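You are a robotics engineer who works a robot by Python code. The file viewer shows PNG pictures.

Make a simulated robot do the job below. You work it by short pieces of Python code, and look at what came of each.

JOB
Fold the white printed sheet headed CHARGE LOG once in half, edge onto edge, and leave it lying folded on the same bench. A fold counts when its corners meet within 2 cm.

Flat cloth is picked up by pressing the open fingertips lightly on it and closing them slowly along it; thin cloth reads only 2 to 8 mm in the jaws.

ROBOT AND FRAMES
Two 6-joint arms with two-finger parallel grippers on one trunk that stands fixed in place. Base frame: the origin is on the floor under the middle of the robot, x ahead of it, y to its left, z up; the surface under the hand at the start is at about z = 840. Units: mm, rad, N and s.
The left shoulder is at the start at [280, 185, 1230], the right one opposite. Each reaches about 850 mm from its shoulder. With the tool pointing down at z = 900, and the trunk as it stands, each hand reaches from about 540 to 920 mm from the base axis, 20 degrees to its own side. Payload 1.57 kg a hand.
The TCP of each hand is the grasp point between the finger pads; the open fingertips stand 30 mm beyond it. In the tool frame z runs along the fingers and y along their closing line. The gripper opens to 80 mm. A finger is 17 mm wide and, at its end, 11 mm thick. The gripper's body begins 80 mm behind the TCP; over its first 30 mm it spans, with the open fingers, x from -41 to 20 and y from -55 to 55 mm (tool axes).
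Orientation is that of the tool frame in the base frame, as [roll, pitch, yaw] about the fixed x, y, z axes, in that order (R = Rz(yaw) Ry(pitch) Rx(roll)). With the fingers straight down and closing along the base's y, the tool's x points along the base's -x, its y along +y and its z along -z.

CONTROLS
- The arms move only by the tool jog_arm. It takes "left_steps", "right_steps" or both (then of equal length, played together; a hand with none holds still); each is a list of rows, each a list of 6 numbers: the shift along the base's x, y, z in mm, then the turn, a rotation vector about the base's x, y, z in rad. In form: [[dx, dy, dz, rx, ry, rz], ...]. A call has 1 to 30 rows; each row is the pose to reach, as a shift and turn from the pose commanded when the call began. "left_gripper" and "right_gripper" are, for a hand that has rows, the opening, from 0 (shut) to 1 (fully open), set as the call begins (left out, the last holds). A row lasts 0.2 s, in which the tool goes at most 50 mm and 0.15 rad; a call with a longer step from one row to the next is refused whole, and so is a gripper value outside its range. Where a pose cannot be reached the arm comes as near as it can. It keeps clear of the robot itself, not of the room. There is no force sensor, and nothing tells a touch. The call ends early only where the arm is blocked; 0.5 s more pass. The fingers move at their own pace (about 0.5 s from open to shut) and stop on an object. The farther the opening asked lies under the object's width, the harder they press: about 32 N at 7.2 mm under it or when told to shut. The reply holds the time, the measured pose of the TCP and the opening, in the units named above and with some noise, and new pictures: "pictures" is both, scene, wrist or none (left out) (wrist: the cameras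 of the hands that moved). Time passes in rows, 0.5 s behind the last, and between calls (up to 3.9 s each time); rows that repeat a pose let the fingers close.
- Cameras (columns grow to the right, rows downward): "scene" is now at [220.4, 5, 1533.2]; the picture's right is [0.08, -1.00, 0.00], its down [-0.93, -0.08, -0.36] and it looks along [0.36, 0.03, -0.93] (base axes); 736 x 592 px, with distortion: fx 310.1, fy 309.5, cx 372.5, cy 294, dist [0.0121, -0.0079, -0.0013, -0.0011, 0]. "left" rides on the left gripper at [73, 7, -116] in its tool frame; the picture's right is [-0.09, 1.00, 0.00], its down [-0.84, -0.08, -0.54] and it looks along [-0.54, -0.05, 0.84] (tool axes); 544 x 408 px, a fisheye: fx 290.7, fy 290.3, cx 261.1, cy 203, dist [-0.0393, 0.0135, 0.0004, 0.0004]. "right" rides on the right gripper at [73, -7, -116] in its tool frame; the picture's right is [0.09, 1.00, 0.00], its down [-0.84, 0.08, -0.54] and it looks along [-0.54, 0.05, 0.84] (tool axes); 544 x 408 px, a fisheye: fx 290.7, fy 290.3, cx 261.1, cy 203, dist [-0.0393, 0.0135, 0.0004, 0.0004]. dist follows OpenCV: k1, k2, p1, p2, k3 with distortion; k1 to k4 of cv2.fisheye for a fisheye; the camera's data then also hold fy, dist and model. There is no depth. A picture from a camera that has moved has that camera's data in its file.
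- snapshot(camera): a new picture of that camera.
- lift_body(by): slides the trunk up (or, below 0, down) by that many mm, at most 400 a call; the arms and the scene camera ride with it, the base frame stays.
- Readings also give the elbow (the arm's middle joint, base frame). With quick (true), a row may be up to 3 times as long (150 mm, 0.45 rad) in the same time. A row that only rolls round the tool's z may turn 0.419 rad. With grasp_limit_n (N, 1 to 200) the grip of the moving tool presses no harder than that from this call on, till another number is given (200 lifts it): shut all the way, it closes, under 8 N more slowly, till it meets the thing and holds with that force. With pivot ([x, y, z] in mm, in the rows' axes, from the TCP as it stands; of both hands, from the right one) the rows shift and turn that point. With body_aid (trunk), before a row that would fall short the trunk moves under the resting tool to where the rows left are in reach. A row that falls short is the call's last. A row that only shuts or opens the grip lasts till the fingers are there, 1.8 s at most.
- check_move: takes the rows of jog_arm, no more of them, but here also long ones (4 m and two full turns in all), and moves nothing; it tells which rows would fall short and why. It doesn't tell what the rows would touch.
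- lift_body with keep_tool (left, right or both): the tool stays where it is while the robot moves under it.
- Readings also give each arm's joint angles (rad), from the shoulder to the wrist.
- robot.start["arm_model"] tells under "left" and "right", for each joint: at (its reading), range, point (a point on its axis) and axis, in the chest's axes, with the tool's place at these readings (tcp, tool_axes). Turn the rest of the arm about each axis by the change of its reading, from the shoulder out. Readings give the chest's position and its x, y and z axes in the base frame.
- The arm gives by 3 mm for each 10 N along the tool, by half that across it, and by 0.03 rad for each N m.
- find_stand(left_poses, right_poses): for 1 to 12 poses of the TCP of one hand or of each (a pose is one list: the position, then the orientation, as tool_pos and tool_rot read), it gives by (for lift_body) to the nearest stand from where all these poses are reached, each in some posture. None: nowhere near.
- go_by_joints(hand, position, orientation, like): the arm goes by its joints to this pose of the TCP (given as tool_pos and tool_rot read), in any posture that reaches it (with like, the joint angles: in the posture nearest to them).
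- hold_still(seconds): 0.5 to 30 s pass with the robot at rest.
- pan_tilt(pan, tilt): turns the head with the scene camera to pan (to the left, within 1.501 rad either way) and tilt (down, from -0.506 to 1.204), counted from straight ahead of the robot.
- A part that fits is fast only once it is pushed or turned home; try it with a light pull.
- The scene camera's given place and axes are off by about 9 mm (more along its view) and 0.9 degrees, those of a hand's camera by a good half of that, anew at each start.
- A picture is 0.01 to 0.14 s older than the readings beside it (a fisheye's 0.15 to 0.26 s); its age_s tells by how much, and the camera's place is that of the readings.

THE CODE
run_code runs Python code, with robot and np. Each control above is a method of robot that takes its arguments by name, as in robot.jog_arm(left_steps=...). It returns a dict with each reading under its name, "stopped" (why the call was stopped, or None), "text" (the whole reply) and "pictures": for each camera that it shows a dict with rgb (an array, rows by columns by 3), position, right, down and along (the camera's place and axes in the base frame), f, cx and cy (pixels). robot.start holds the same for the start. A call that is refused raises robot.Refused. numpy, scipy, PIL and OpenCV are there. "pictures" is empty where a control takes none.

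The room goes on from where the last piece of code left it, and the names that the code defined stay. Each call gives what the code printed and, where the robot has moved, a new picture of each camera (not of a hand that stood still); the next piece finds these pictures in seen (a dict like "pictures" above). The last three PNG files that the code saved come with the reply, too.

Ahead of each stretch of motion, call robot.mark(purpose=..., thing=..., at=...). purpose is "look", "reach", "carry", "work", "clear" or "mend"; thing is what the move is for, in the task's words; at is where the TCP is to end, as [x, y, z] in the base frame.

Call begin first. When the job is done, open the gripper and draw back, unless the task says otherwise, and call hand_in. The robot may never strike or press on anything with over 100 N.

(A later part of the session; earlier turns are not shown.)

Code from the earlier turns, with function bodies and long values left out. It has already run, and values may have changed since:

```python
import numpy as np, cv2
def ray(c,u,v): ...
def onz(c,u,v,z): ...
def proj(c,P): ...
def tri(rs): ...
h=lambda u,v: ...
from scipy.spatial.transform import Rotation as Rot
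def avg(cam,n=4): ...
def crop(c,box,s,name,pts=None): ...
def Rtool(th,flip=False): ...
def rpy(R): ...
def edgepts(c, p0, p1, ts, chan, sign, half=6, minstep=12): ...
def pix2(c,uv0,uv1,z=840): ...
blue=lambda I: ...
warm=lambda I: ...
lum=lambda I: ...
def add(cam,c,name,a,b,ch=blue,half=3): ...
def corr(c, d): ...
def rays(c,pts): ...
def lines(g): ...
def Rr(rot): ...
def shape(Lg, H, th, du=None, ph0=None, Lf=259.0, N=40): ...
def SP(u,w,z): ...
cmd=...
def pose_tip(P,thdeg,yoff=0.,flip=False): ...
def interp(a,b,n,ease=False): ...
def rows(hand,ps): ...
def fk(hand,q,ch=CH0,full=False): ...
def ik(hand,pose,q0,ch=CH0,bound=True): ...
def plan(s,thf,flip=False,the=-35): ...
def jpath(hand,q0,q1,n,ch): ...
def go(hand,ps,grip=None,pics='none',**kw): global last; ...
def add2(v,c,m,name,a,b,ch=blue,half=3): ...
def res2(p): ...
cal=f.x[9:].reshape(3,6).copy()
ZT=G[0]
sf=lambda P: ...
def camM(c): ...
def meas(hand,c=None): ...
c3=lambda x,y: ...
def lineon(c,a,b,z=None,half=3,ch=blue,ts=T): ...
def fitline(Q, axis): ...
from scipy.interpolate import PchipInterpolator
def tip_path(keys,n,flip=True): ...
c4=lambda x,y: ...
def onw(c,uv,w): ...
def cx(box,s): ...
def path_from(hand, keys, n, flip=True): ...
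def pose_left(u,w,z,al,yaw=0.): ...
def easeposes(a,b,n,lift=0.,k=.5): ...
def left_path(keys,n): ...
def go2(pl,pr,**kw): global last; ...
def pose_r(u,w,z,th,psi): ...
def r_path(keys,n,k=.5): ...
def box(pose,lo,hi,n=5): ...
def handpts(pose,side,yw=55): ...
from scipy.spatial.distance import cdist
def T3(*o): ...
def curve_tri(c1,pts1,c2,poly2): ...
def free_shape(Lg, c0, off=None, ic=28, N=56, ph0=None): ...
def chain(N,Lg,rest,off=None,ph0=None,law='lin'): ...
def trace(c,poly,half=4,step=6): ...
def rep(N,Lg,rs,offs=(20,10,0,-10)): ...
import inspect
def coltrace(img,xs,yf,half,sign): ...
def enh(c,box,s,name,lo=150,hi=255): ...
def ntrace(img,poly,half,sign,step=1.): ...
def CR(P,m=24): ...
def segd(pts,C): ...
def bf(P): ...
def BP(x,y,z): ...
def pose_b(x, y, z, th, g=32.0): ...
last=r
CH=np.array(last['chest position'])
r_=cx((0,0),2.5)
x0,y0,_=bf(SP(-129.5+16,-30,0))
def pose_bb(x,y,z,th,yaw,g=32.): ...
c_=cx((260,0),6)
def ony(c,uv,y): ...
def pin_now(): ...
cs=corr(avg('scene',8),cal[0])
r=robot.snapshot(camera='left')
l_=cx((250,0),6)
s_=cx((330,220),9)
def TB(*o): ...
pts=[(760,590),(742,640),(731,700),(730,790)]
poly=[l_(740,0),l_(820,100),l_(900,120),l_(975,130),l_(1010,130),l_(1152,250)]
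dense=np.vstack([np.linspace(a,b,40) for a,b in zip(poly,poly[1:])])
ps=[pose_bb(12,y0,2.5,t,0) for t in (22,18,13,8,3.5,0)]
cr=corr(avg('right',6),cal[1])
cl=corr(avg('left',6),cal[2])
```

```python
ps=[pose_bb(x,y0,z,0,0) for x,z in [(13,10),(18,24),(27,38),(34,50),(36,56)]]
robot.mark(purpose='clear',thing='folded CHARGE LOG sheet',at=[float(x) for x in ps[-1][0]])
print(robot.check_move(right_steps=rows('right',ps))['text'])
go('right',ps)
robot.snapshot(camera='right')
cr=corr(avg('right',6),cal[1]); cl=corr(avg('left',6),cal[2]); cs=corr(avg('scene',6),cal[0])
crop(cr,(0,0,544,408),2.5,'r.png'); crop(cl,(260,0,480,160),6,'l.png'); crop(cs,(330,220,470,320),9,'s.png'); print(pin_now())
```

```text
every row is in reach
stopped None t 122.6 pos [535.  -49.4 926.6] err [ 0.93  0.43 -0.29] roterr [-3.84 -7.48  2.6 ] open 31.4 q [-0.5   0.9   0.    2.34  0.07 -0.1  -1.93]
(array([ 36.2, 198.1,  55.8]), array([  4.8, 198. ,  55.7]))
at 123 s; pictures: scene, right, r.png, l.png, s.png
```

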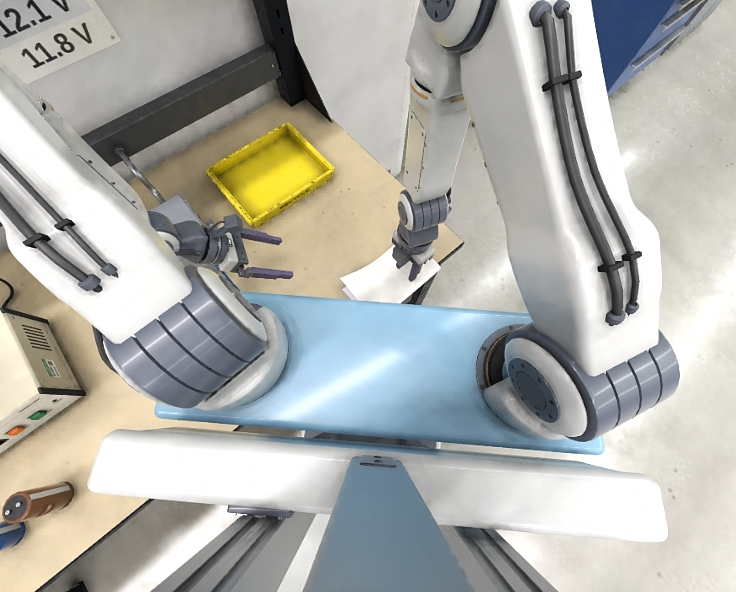

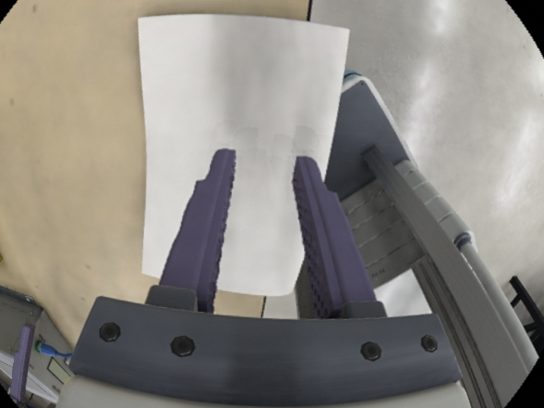

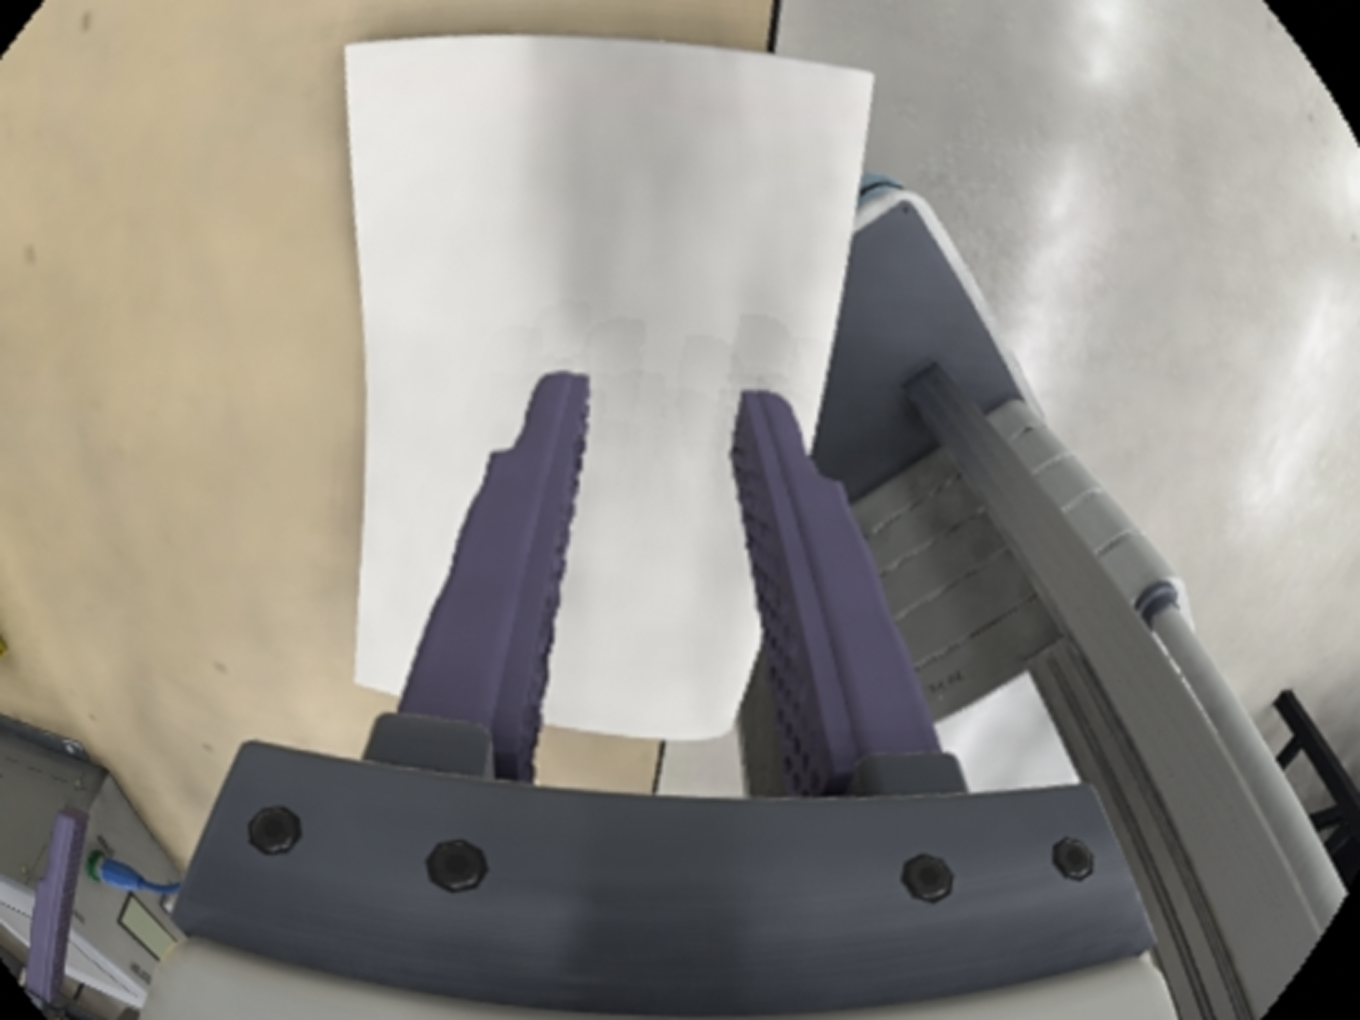

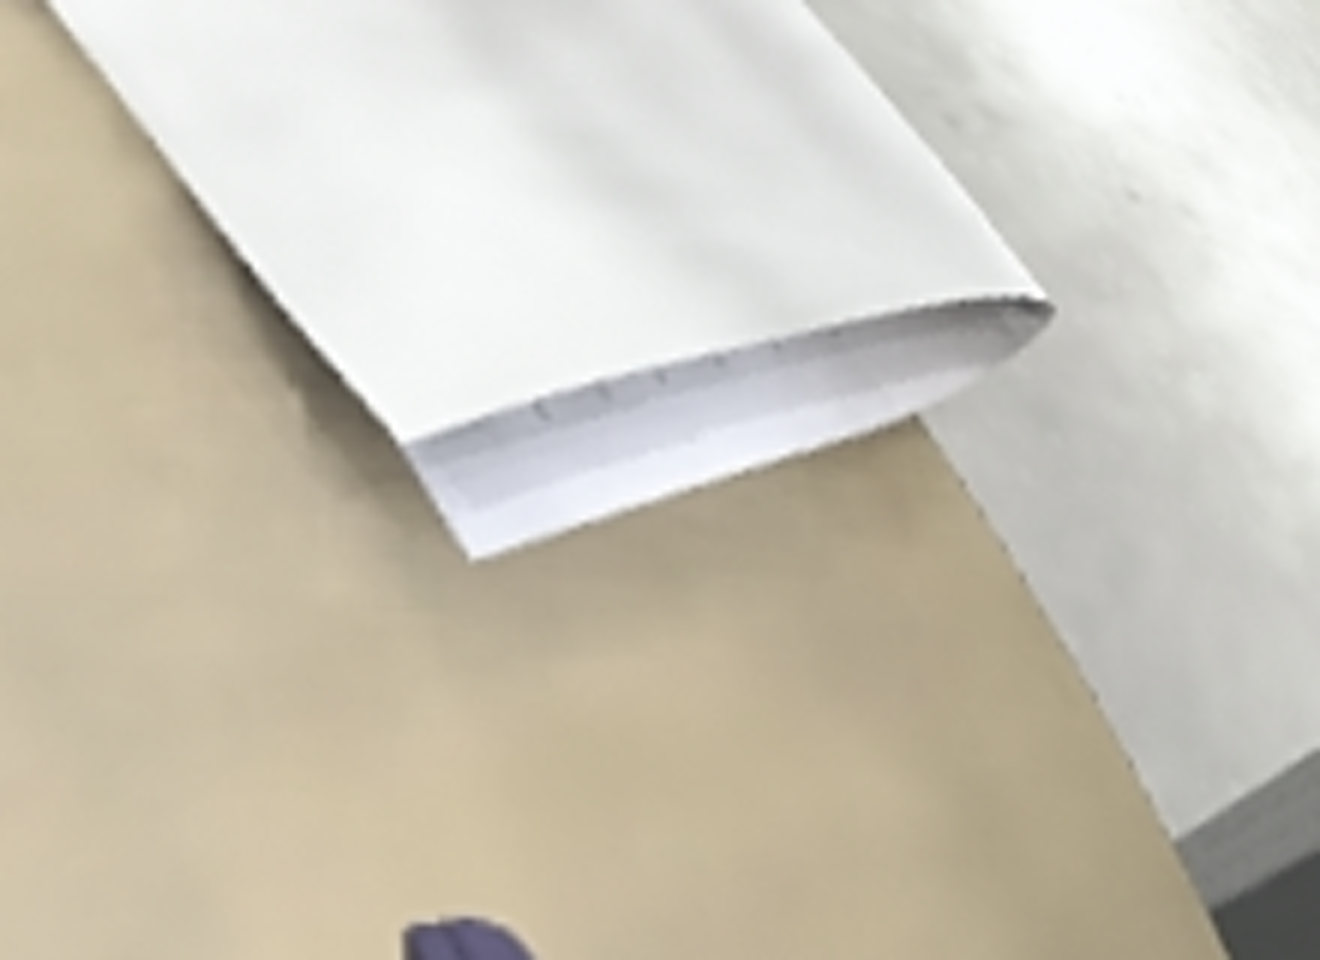

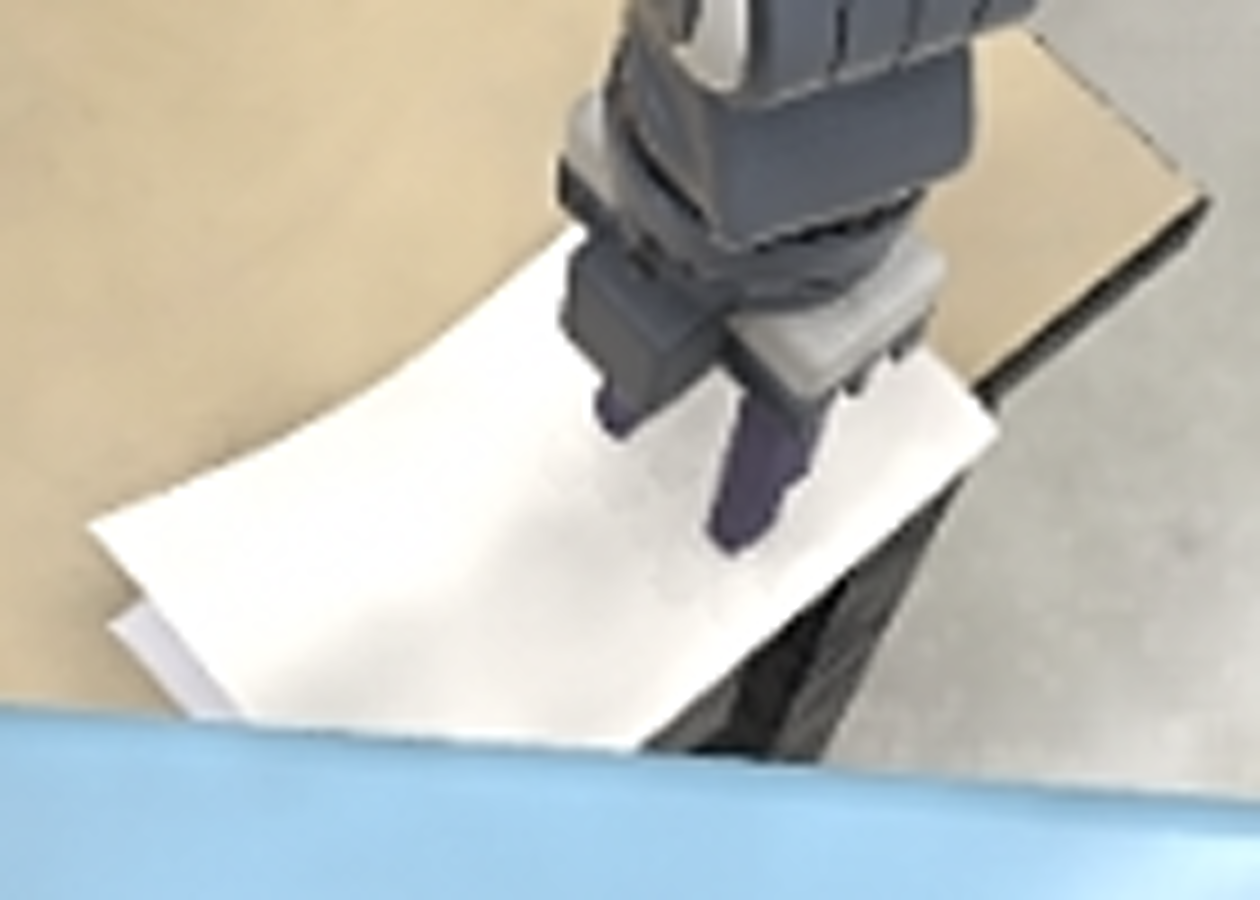

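```python
print('B',TB((cl,c_(402,443)),(cs,s_(85,525))),TB((cl,c_(402,443)),(cr,r_(354,682))),'C',TB((cl,c_(472,562)),(cs,s_(105,627))),bf(onz(cl,*c_(472,562),ZT)).round(1))
print('creaseR',TB((cr,r_(875,73)),(cs,s_(1001,428))),'creaseL',TB((cl,c_(1057,310)),(cr,r_(735,730))))
print('A',[bf(onz(cr,*r_(345,45),ZT+z)).round(1) for z in (0,5,10,20)])
def ctri(c1,pts,c2,poly,rng=(100,450)):
    dense=np.vstack([np.linspace(a,b,60) for a,b in zip(poly,poly[1:])]); out=[]
    for p in pts:
        o,d=ray(c1,*p); Pn=o+np.arange(*rng,.5)[:,None]*d; D=cdist(proj(c2,Pn),dense).min(1); k=D.argmin(); out.append(bf(Pn[k]).round(1).tolist()+[round(float(D[k]),1)])
    return out
far_r=[r_(*p) for p in [(345,45),(352,170),(361,290),(367,380),(366,480),(361,580),(354,682)]]
print(ctri(cr,far_r,cs,[s_(*p) for p in [(85,525),(250,450),(370,388),(450,330),(570,228),(700,115)]]))
print(ctri(cr,far_r[3:],cl,[c_(*p) for p in [(402,443),(300,330),(200,210),(120,100),(45,0)]]))
print('top L',[ony(cl,c_(*p),327).round(1).tolist() for p in [(1057,310),(1000,297),(900,313),(750,347),(600,382),(402,443)]])
print('bot L',[ony(cl,c_(*p),332).round(1).tolist() for p in [(1057,310),(1010,355),(915,413),(800,453),(472,562)]])
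crop(cr,(120,0,370,60),5,'r.png')
```

```text
B (array([119.4, 322.4,  28.4]), [0.1, 0.1]) (array([120.3, 324.1,  31.4]), [0.6, 0.6]) C (array([104.9, 330.7,  -5.2]), [0.3, 0.3]) [107.3 332.6   0. ]
creaseR (array([-20.6, 114.9,  30.1]), [0.5, 0.5]) creaseL (array([-18.9, 331.6,  28.5]), [2.6, 2.6])
A [array([117.6, 114.7,   0. ]), array([115.4, 115.1,   5. ]), array([113.2, 115.5,  10. ]), array([108.9, 116.3,  20. ])]
[[104.0, 117.1, 31.3, 0.0], [106.5, 150.8, 18.3, 0.0], [152.3, 219.5, -99.7, 0.0], [100.0, 207.3, 28.2, 0.0], [83.6, 210.1, 74.7, 0.0], [113.9, 284.7, 20.0, 0.0], [62.8, 201.5, 139.1, 0.6]]
[[112.8, 221.4, -3.5, 0.1], [114.3, 255.7, 2.2, 0.2], [116.7, 289.9, 13.9, 0.2], [119.7, 324.4, 31.5, 1.3]]
top L [[-25.0, 327.0, 19.4], [-2.7, 327.0, 29.9], [24.1, 327.0, 32.9], [58.3, 327.0, 34.7], [88.6, 327.0, 37.1], [123.4, 327.0, 37.2]]
bot L [[-14.1, 332.0, 29.6], [-9.4, 332.0, 15.8], [8.6, 332.0, 1.8], [36.4, 332.0, -0.8], [106.7, 332.0, -1.4]]
at 123 s; pictures: r.png
```

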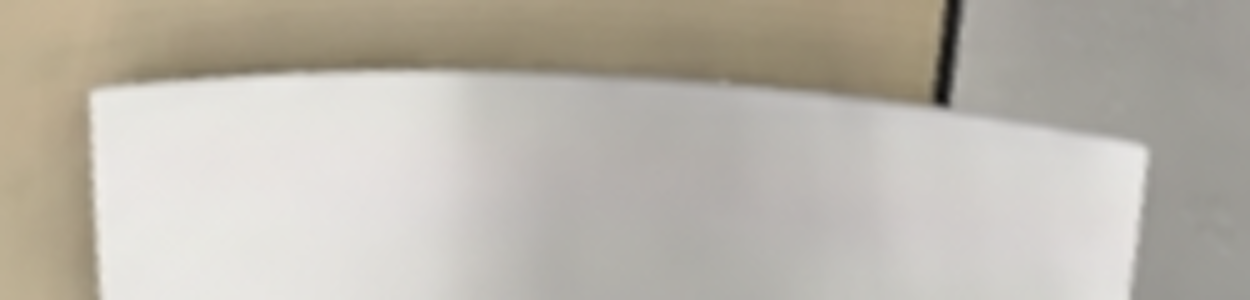

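```python
def b_path(keys,n,k=.5,g=32.):
    K=np.array(keys,float); d=np.r_[0,np.cumsum(np.sqrt((np.diff(K[:,:3],axis=0)**2).sum(1)+(2*np.diff(K[:,3]))**2+(86*np.diff(K[:,4]))**2))]
    F=PchipInterpolator(d/d[-1],K)
    return [pose_bb(*F((1-k)*t+k*t*t*(3-2*t)),g=g) for t in np.arange(1,n+1)/n]
ps=b_path([(36,y0,56,0,0),(105,270,58,0,0),(144,308,44,0,0),(146,311,32,0,0)],8)+[pose_bb(x,y,z,0,0) for x,y,z in [(145,313,21),(143.5,315,11),(142,316,5),(141.5,316,2.5)]]
robot.mark(purpose='mend',thing='raised left corner of the CHARGE LOG sheet',at=[float(x) for x in ps[-1][0]])
print(robot.check_move(right_steps=rows('right',ps))['text'])
q=np.array(last['right_joint angles'])
for p in ps:
    q,e=ik('right',p,q,CH); print(q.round(2),round(e,1),end=' | ')
print(); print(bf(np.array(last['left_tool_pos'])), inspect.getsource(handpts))
ql=np.array(last['left_joint angles']); print(np.array(fk('left',ql,CH,True)[2]).round()); print(np.array(fk('right',q,CH,True)[2]).round())
print(cdist(handpts('left',cmd['left']) if False else np.zeros((1,3)),np.zeros((1,3))))
```

```text
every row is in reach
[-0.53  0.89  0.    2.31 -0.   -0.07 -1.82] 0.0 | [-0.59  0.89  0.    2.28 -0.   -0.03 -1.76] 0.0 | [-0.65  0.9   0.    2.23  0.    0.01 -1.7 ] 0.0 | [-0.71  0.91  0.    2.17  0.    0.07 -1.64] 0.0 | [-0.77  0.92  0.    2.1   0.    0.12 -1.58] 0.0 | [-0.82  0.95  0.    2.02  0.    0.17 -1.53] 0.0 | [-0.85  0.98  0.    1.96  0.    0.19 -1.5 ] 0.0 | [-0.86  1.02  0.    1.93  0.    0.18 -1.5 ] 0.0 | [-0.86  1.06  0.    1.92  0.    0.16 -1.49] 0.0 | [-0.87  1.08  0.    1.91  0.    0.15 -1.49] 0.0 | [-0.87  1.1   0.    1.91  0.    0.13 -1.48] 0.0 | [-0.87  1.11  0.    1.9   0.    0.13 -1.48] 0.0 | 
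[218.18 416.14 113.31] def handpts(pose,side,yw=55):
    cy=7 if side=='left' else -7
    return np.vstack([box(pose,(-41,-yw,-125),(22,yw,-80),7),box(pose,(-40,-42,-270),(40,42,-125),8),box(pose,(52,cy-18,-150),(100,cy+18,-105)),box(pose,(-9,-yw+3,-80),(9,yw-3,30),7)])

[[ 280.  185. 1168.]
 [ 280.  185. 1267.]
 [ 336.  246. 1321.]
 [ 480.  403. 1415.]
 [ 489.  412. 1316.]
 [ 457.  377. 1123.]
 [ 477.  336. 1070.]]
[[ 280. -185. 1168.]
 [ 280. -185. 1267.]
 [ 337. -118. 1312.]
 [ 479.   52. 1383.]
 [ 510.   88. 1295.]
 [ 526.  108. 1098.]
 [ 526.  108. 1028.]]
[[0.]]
at 123 s; pictures: scene
```

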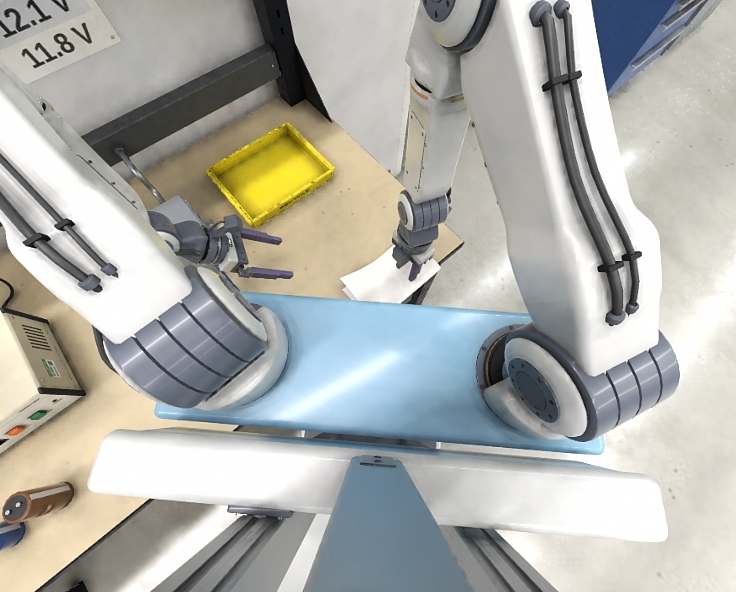

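```python
dmin=min(cdist(handpts(cmd['left'],'left'),handpts(p,'right')).min() for p in ps); print(dmin)
p,R=cmd['right']; cmd['right']=(p,Rot.from_rotvec(np.array([-.004,-.005,0])).as_matrix()@R)
if dmin>25:
    print(robot.check_move(right_steps=rows('right',ps))['text'])
    go('right',ps)
    robot.snapshot(camera='right')
    cr=corr(avg('right',6),cal[1]); cl=corr(avg('left',6),cal[2]); cs=corr(avg('scene',6),cal[0])
    crop(cr,(0,0,544,408),2.5,'r.png'); crop(cl,(260,0,480,160),6,'l.png'); crop(cs,(330,220,470,320),9,'s.png'); print(pin_now())
```

```text
44.23150790748178
every row is in reach
stopped None t 125.6 pos [523.5 107.7 873.3] err [-2.69 -0.09 -0.09] roterr [2.42 3.24 1.59] open 31.4 q [-0.87  1.11  0.    1.9   0.04  0.13 -1.52]
(array([138.7, 318. ,   2.4]), array([107.3, 317.9,   2.4]))
at 126 s; pictures: scene, right, r.png, l.png, s.png
```

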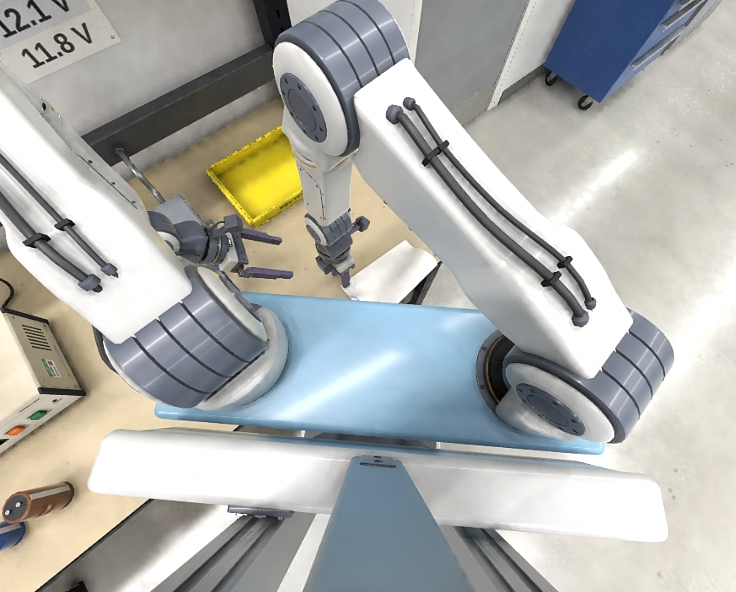

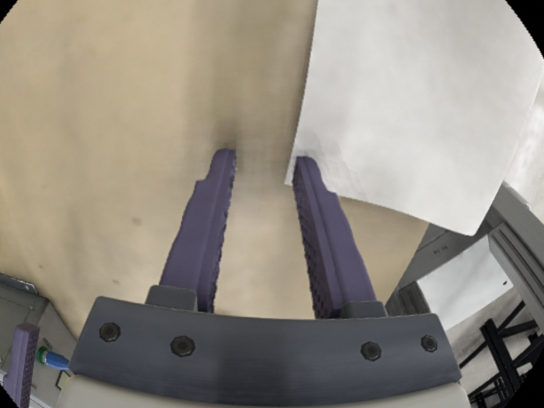

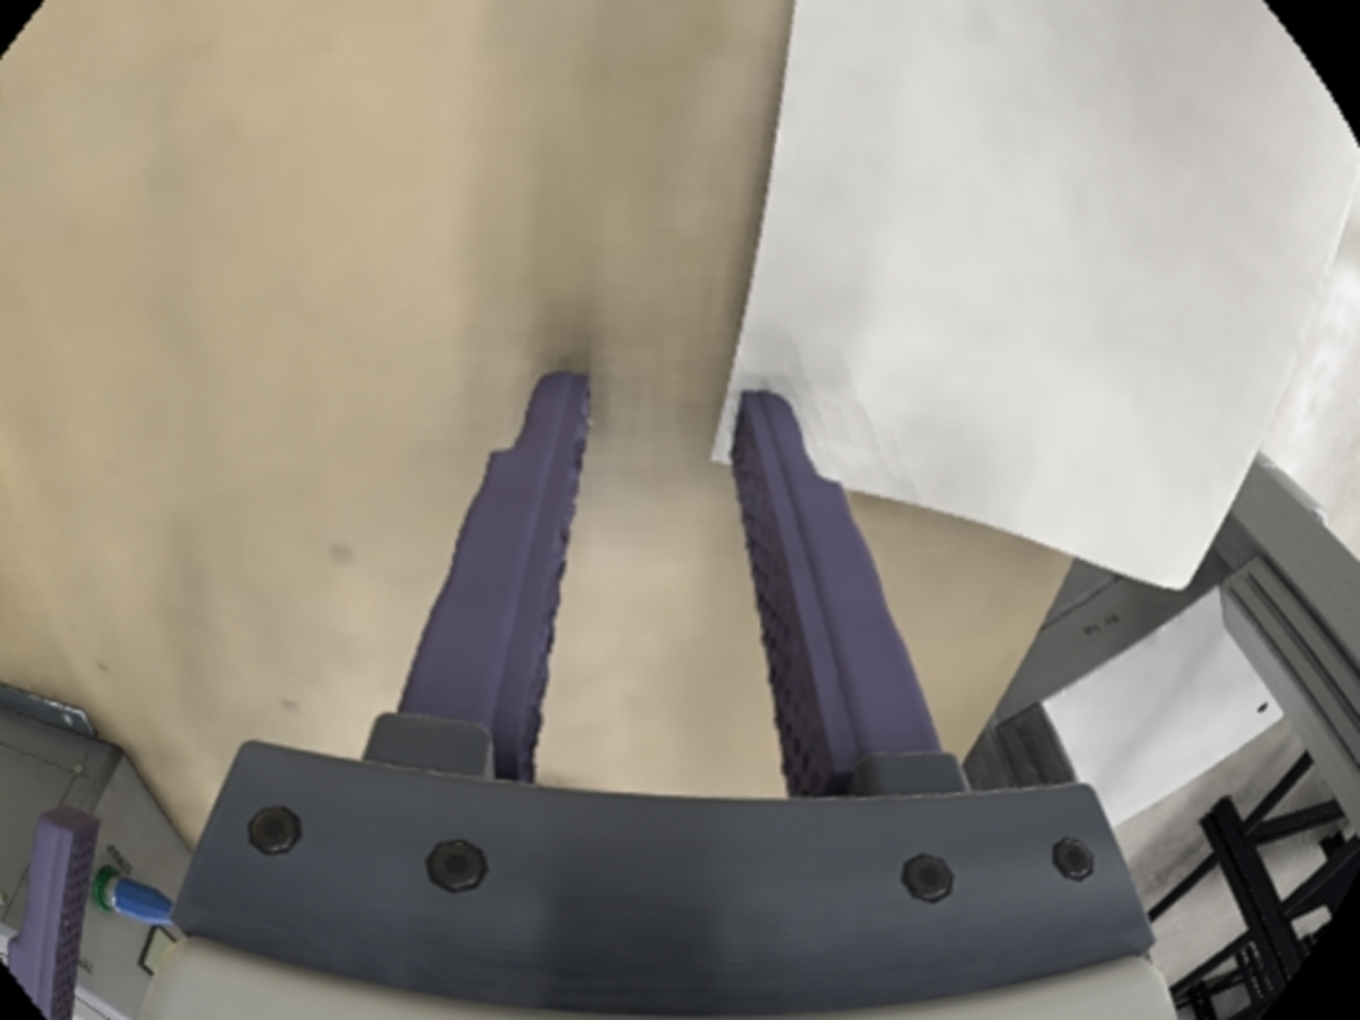

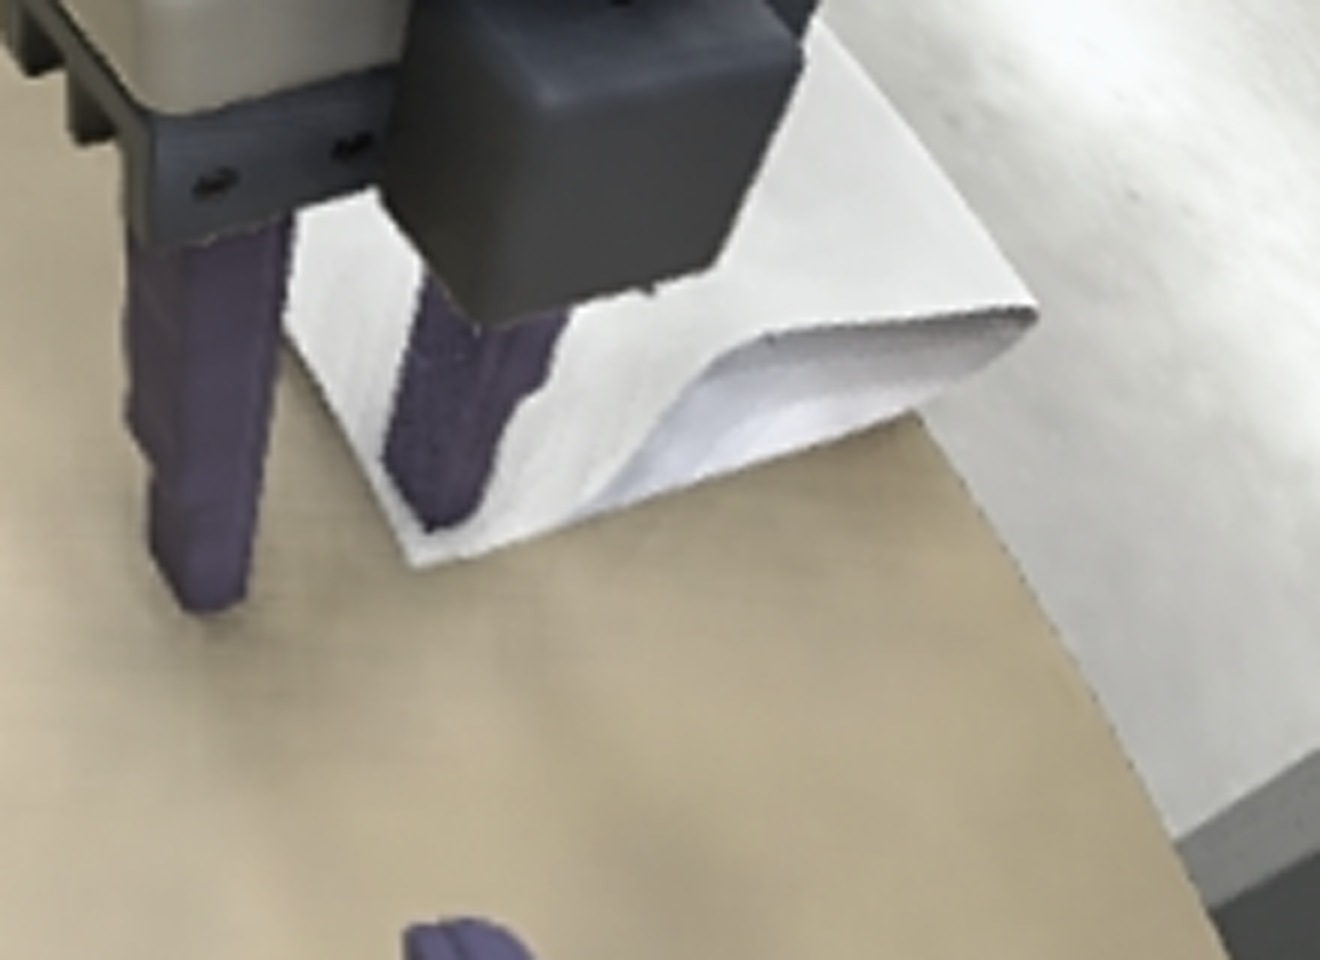

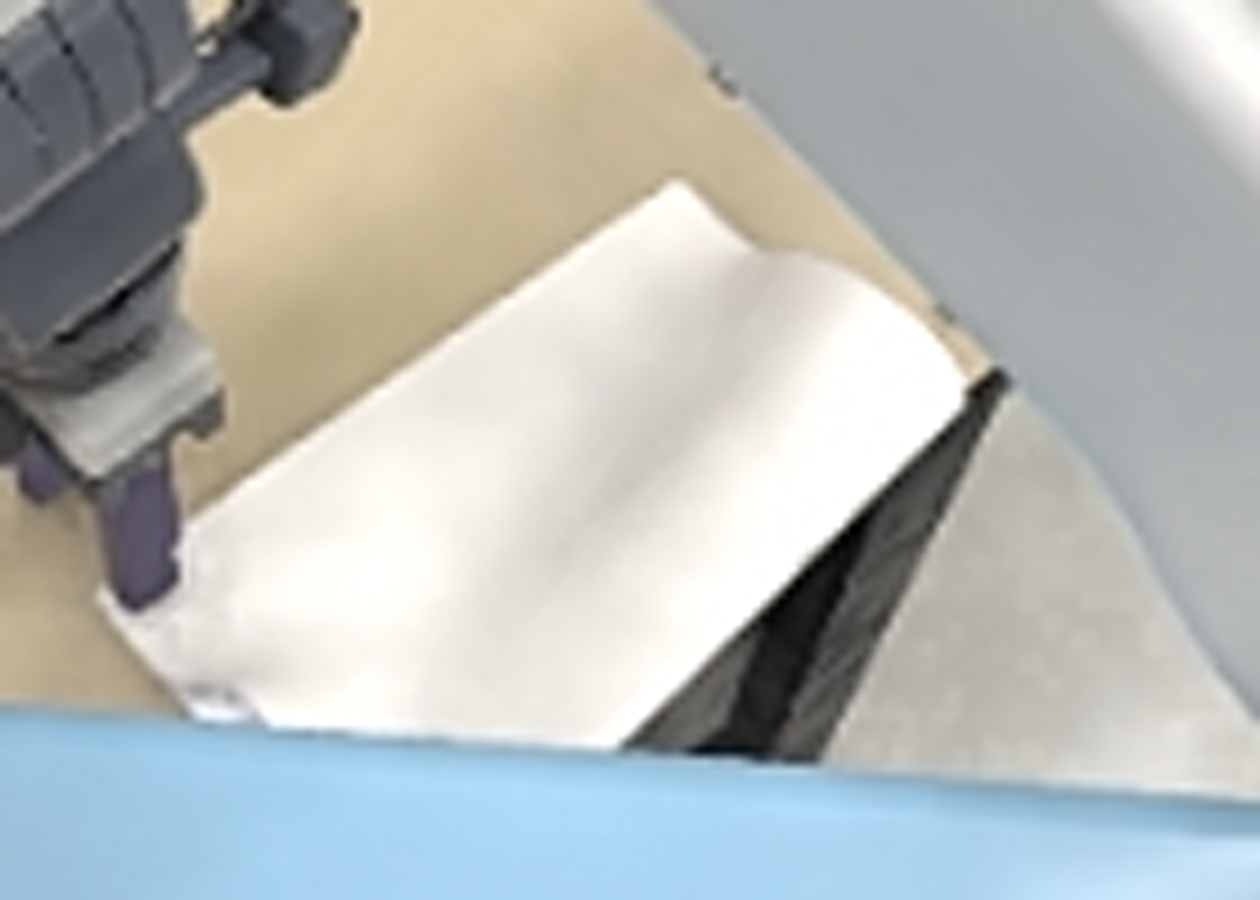

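```python
cs=corr(avg('scene',12),cal[0]); cl=corr(avg('left',10),cal[2])
print('B',TB((cl,c_(415,570)),(cr,r_(712,462))),'creaseL',TB((cl,c_(1040,313)),(cr,r_(1183,590))))
print('top L',[ony(cl,c_(*p),331).round(1).tolist() for p in [(1040,313),(1000,305),(900,315),(770,335),(720,355),(670,410),(630,465),(590,505),(415,570)]])
print('bot L',[ony(cl,c_(*p),332).round(1).tolist() for p in [(1010,350),(960,385),(915,410),(800,453),(590,520)]])
print('top R',[ony(cs,s_(*p),114.5).round(1).tolist() for p in [(680,178),(720,222),(757,248),(800,250),(860,277),(920,322),(955,365),(968,400)]])
print('far',[bf(onz(cr,*r_(*p),ZT+2)).round(1).tolist() for p in [(793,5),(770,190),(735,360)]],[bf(onz(cs,*s_(*p),ZT+2)).round(1).tolist() for p in [(680,178),(450,345),(200,520),(100,595)]])
enh(cs,(330,220,470,320),9,'s.png',170,255); crop(cl,(320,35,440,110),11,'l.png')
```

```text
B (array([114.3, 329.7,  -2.6]), [1.6, 1.6]) creaseL (array([ -9.5, 332.3,  33.1]), [2.6, 2.6])
top L [[-11.3, 331.0, 27.8], [3.5, 331.0, 34.6], [30.7, 331.0, 39.8], [60.8, 331.0, 44.3], [70.0, 331.0, 42.2], [75.3, 331.0, 28.7], [78.5, 331.0, 13.4], [83.6, 331.0, 2.9], [117.4, 331.0, 1.0]]
bot L [[-8.2, 332.0, 17.8], [0.2, 332.0, 8.4], [9.3, 332.0, 3.0], [36.4, 332.0, -1.0], [83.2, 332.0, -0.9]]
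top R [[104.1, 114.5, 0.3], [86.4, 114.5, -1.8], [71.5, 114.5, 3.3], [57.2, 114.5, 21.9], [36.0, 114.5, 36.0], [13.8, 114.5, 41.8], [-0.8, 114.5, 38.0], [-8.6, 114.5, 28.4]]
far [[110.5, 224.6, 2.0], [110.0, 264.1, 2.0], [111.9, 302.1, 2.0]] [[103.5, 115.3, 2.0], [106.0, 202.7, 2.0], [110.1, 292.0, 2.0], [110.5, 327.4, 2.0]]
at 126 s; pictures: s.png, l.png
```

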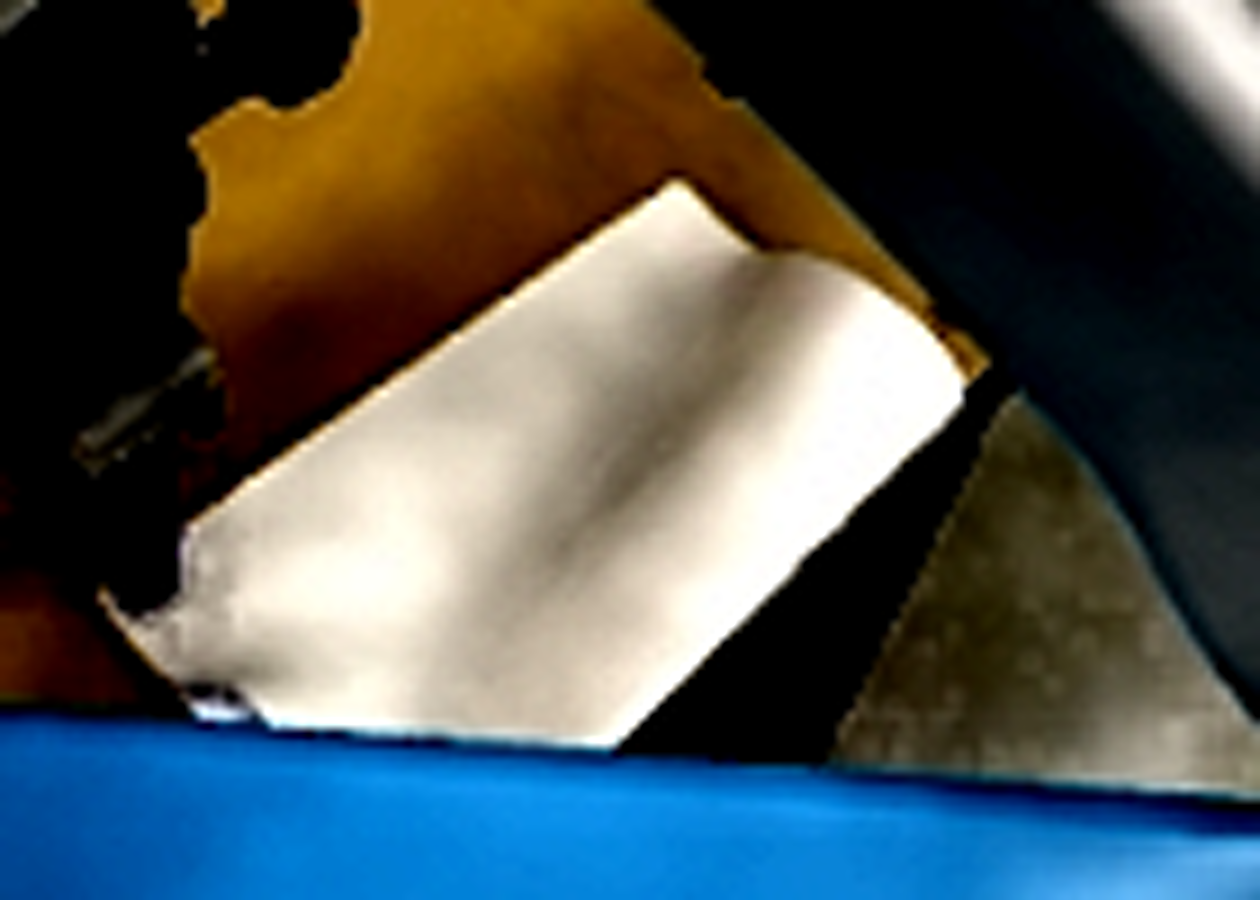

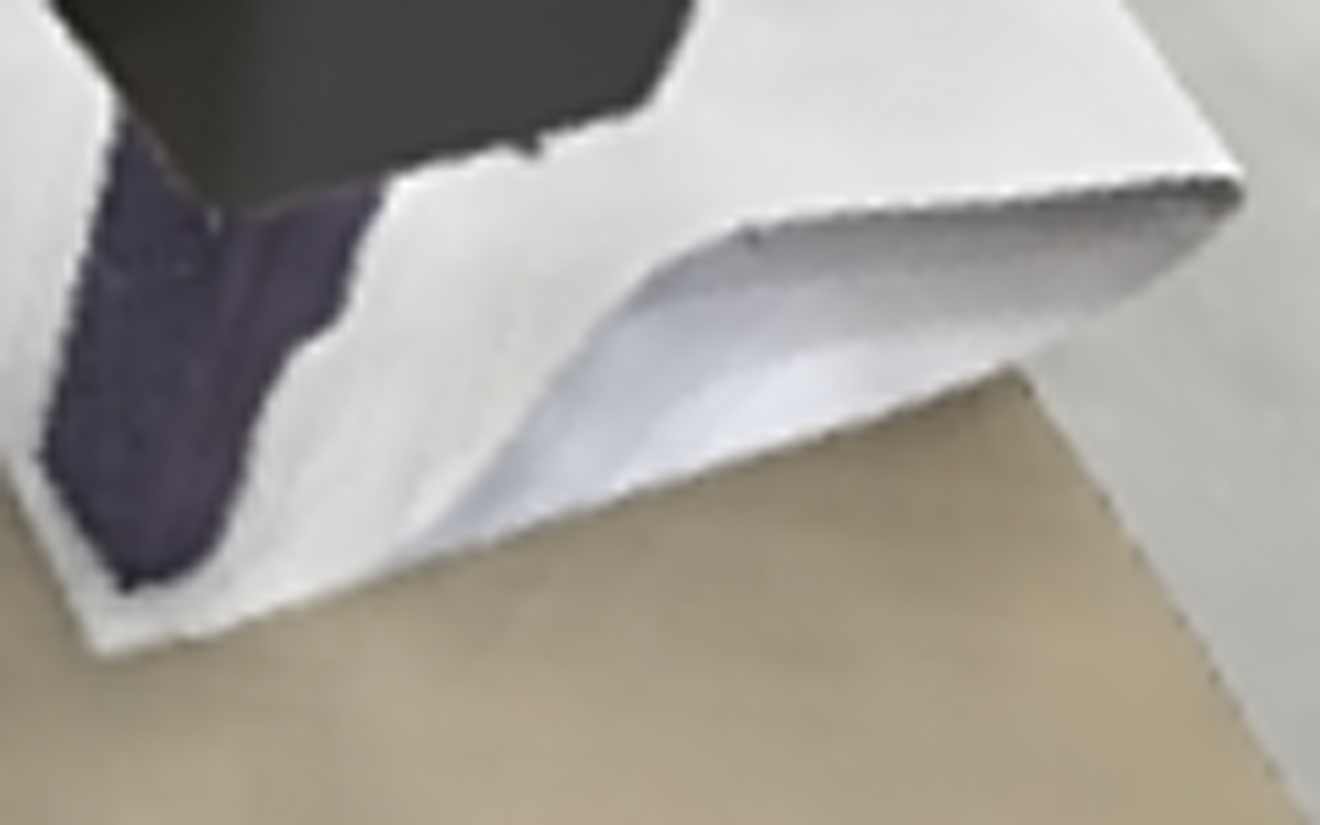

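```python
ps=[pose_bb(141.5,316,.8,0,0)]+[pose_bb(141.5+58*(.35*t+.65*t*t*(3-2*t)),316,.8,0,0) for t in np.arange(1,8)/7]
dmin=min(cdist(handpts(cmd['left'],'left'),handpts(p,'right')).min() for p in ps); print(dmin)
robot.mark(purpose='carry',thing='folded CHARGE LOG sheet',at=[float(x) for x in ps[-1][0]])
print(robot.check_move(right_steps=rows('right',ps))['text'])
if dmin>20:
    go('right',ps)
    robot.snapshot(camera='right')
    cr=corr(avg('right',6),cal[1]); cl=corr(avg('left',6),cal[2]); cs=corr(avg('scene',6),cal[0])
    crop(cr,(0,0,544,408),2.5,'r.png'); crop(cl,(220,0,440,160),6,'l.png'); enh(cs,(320,210,460,310),9,'s.png',120,255); print(pin_now())
```

```text
26.57939637478876
every row is in reach
stopped None t 127.8 pos [567.6 148.7 871.3] err [ 0.27  0.03 -0.39] roterr [1.01 4.66 1.59] open 31.4 q [-0.86  1.17  0.    1.66  0.01  0.31 -1.51]
(array([198.8, 316. ,   0.4]), array([167.4, 315.9,   0.5]))
at 128 s; pictures: scene, right, r.png, l.png, s.png
```

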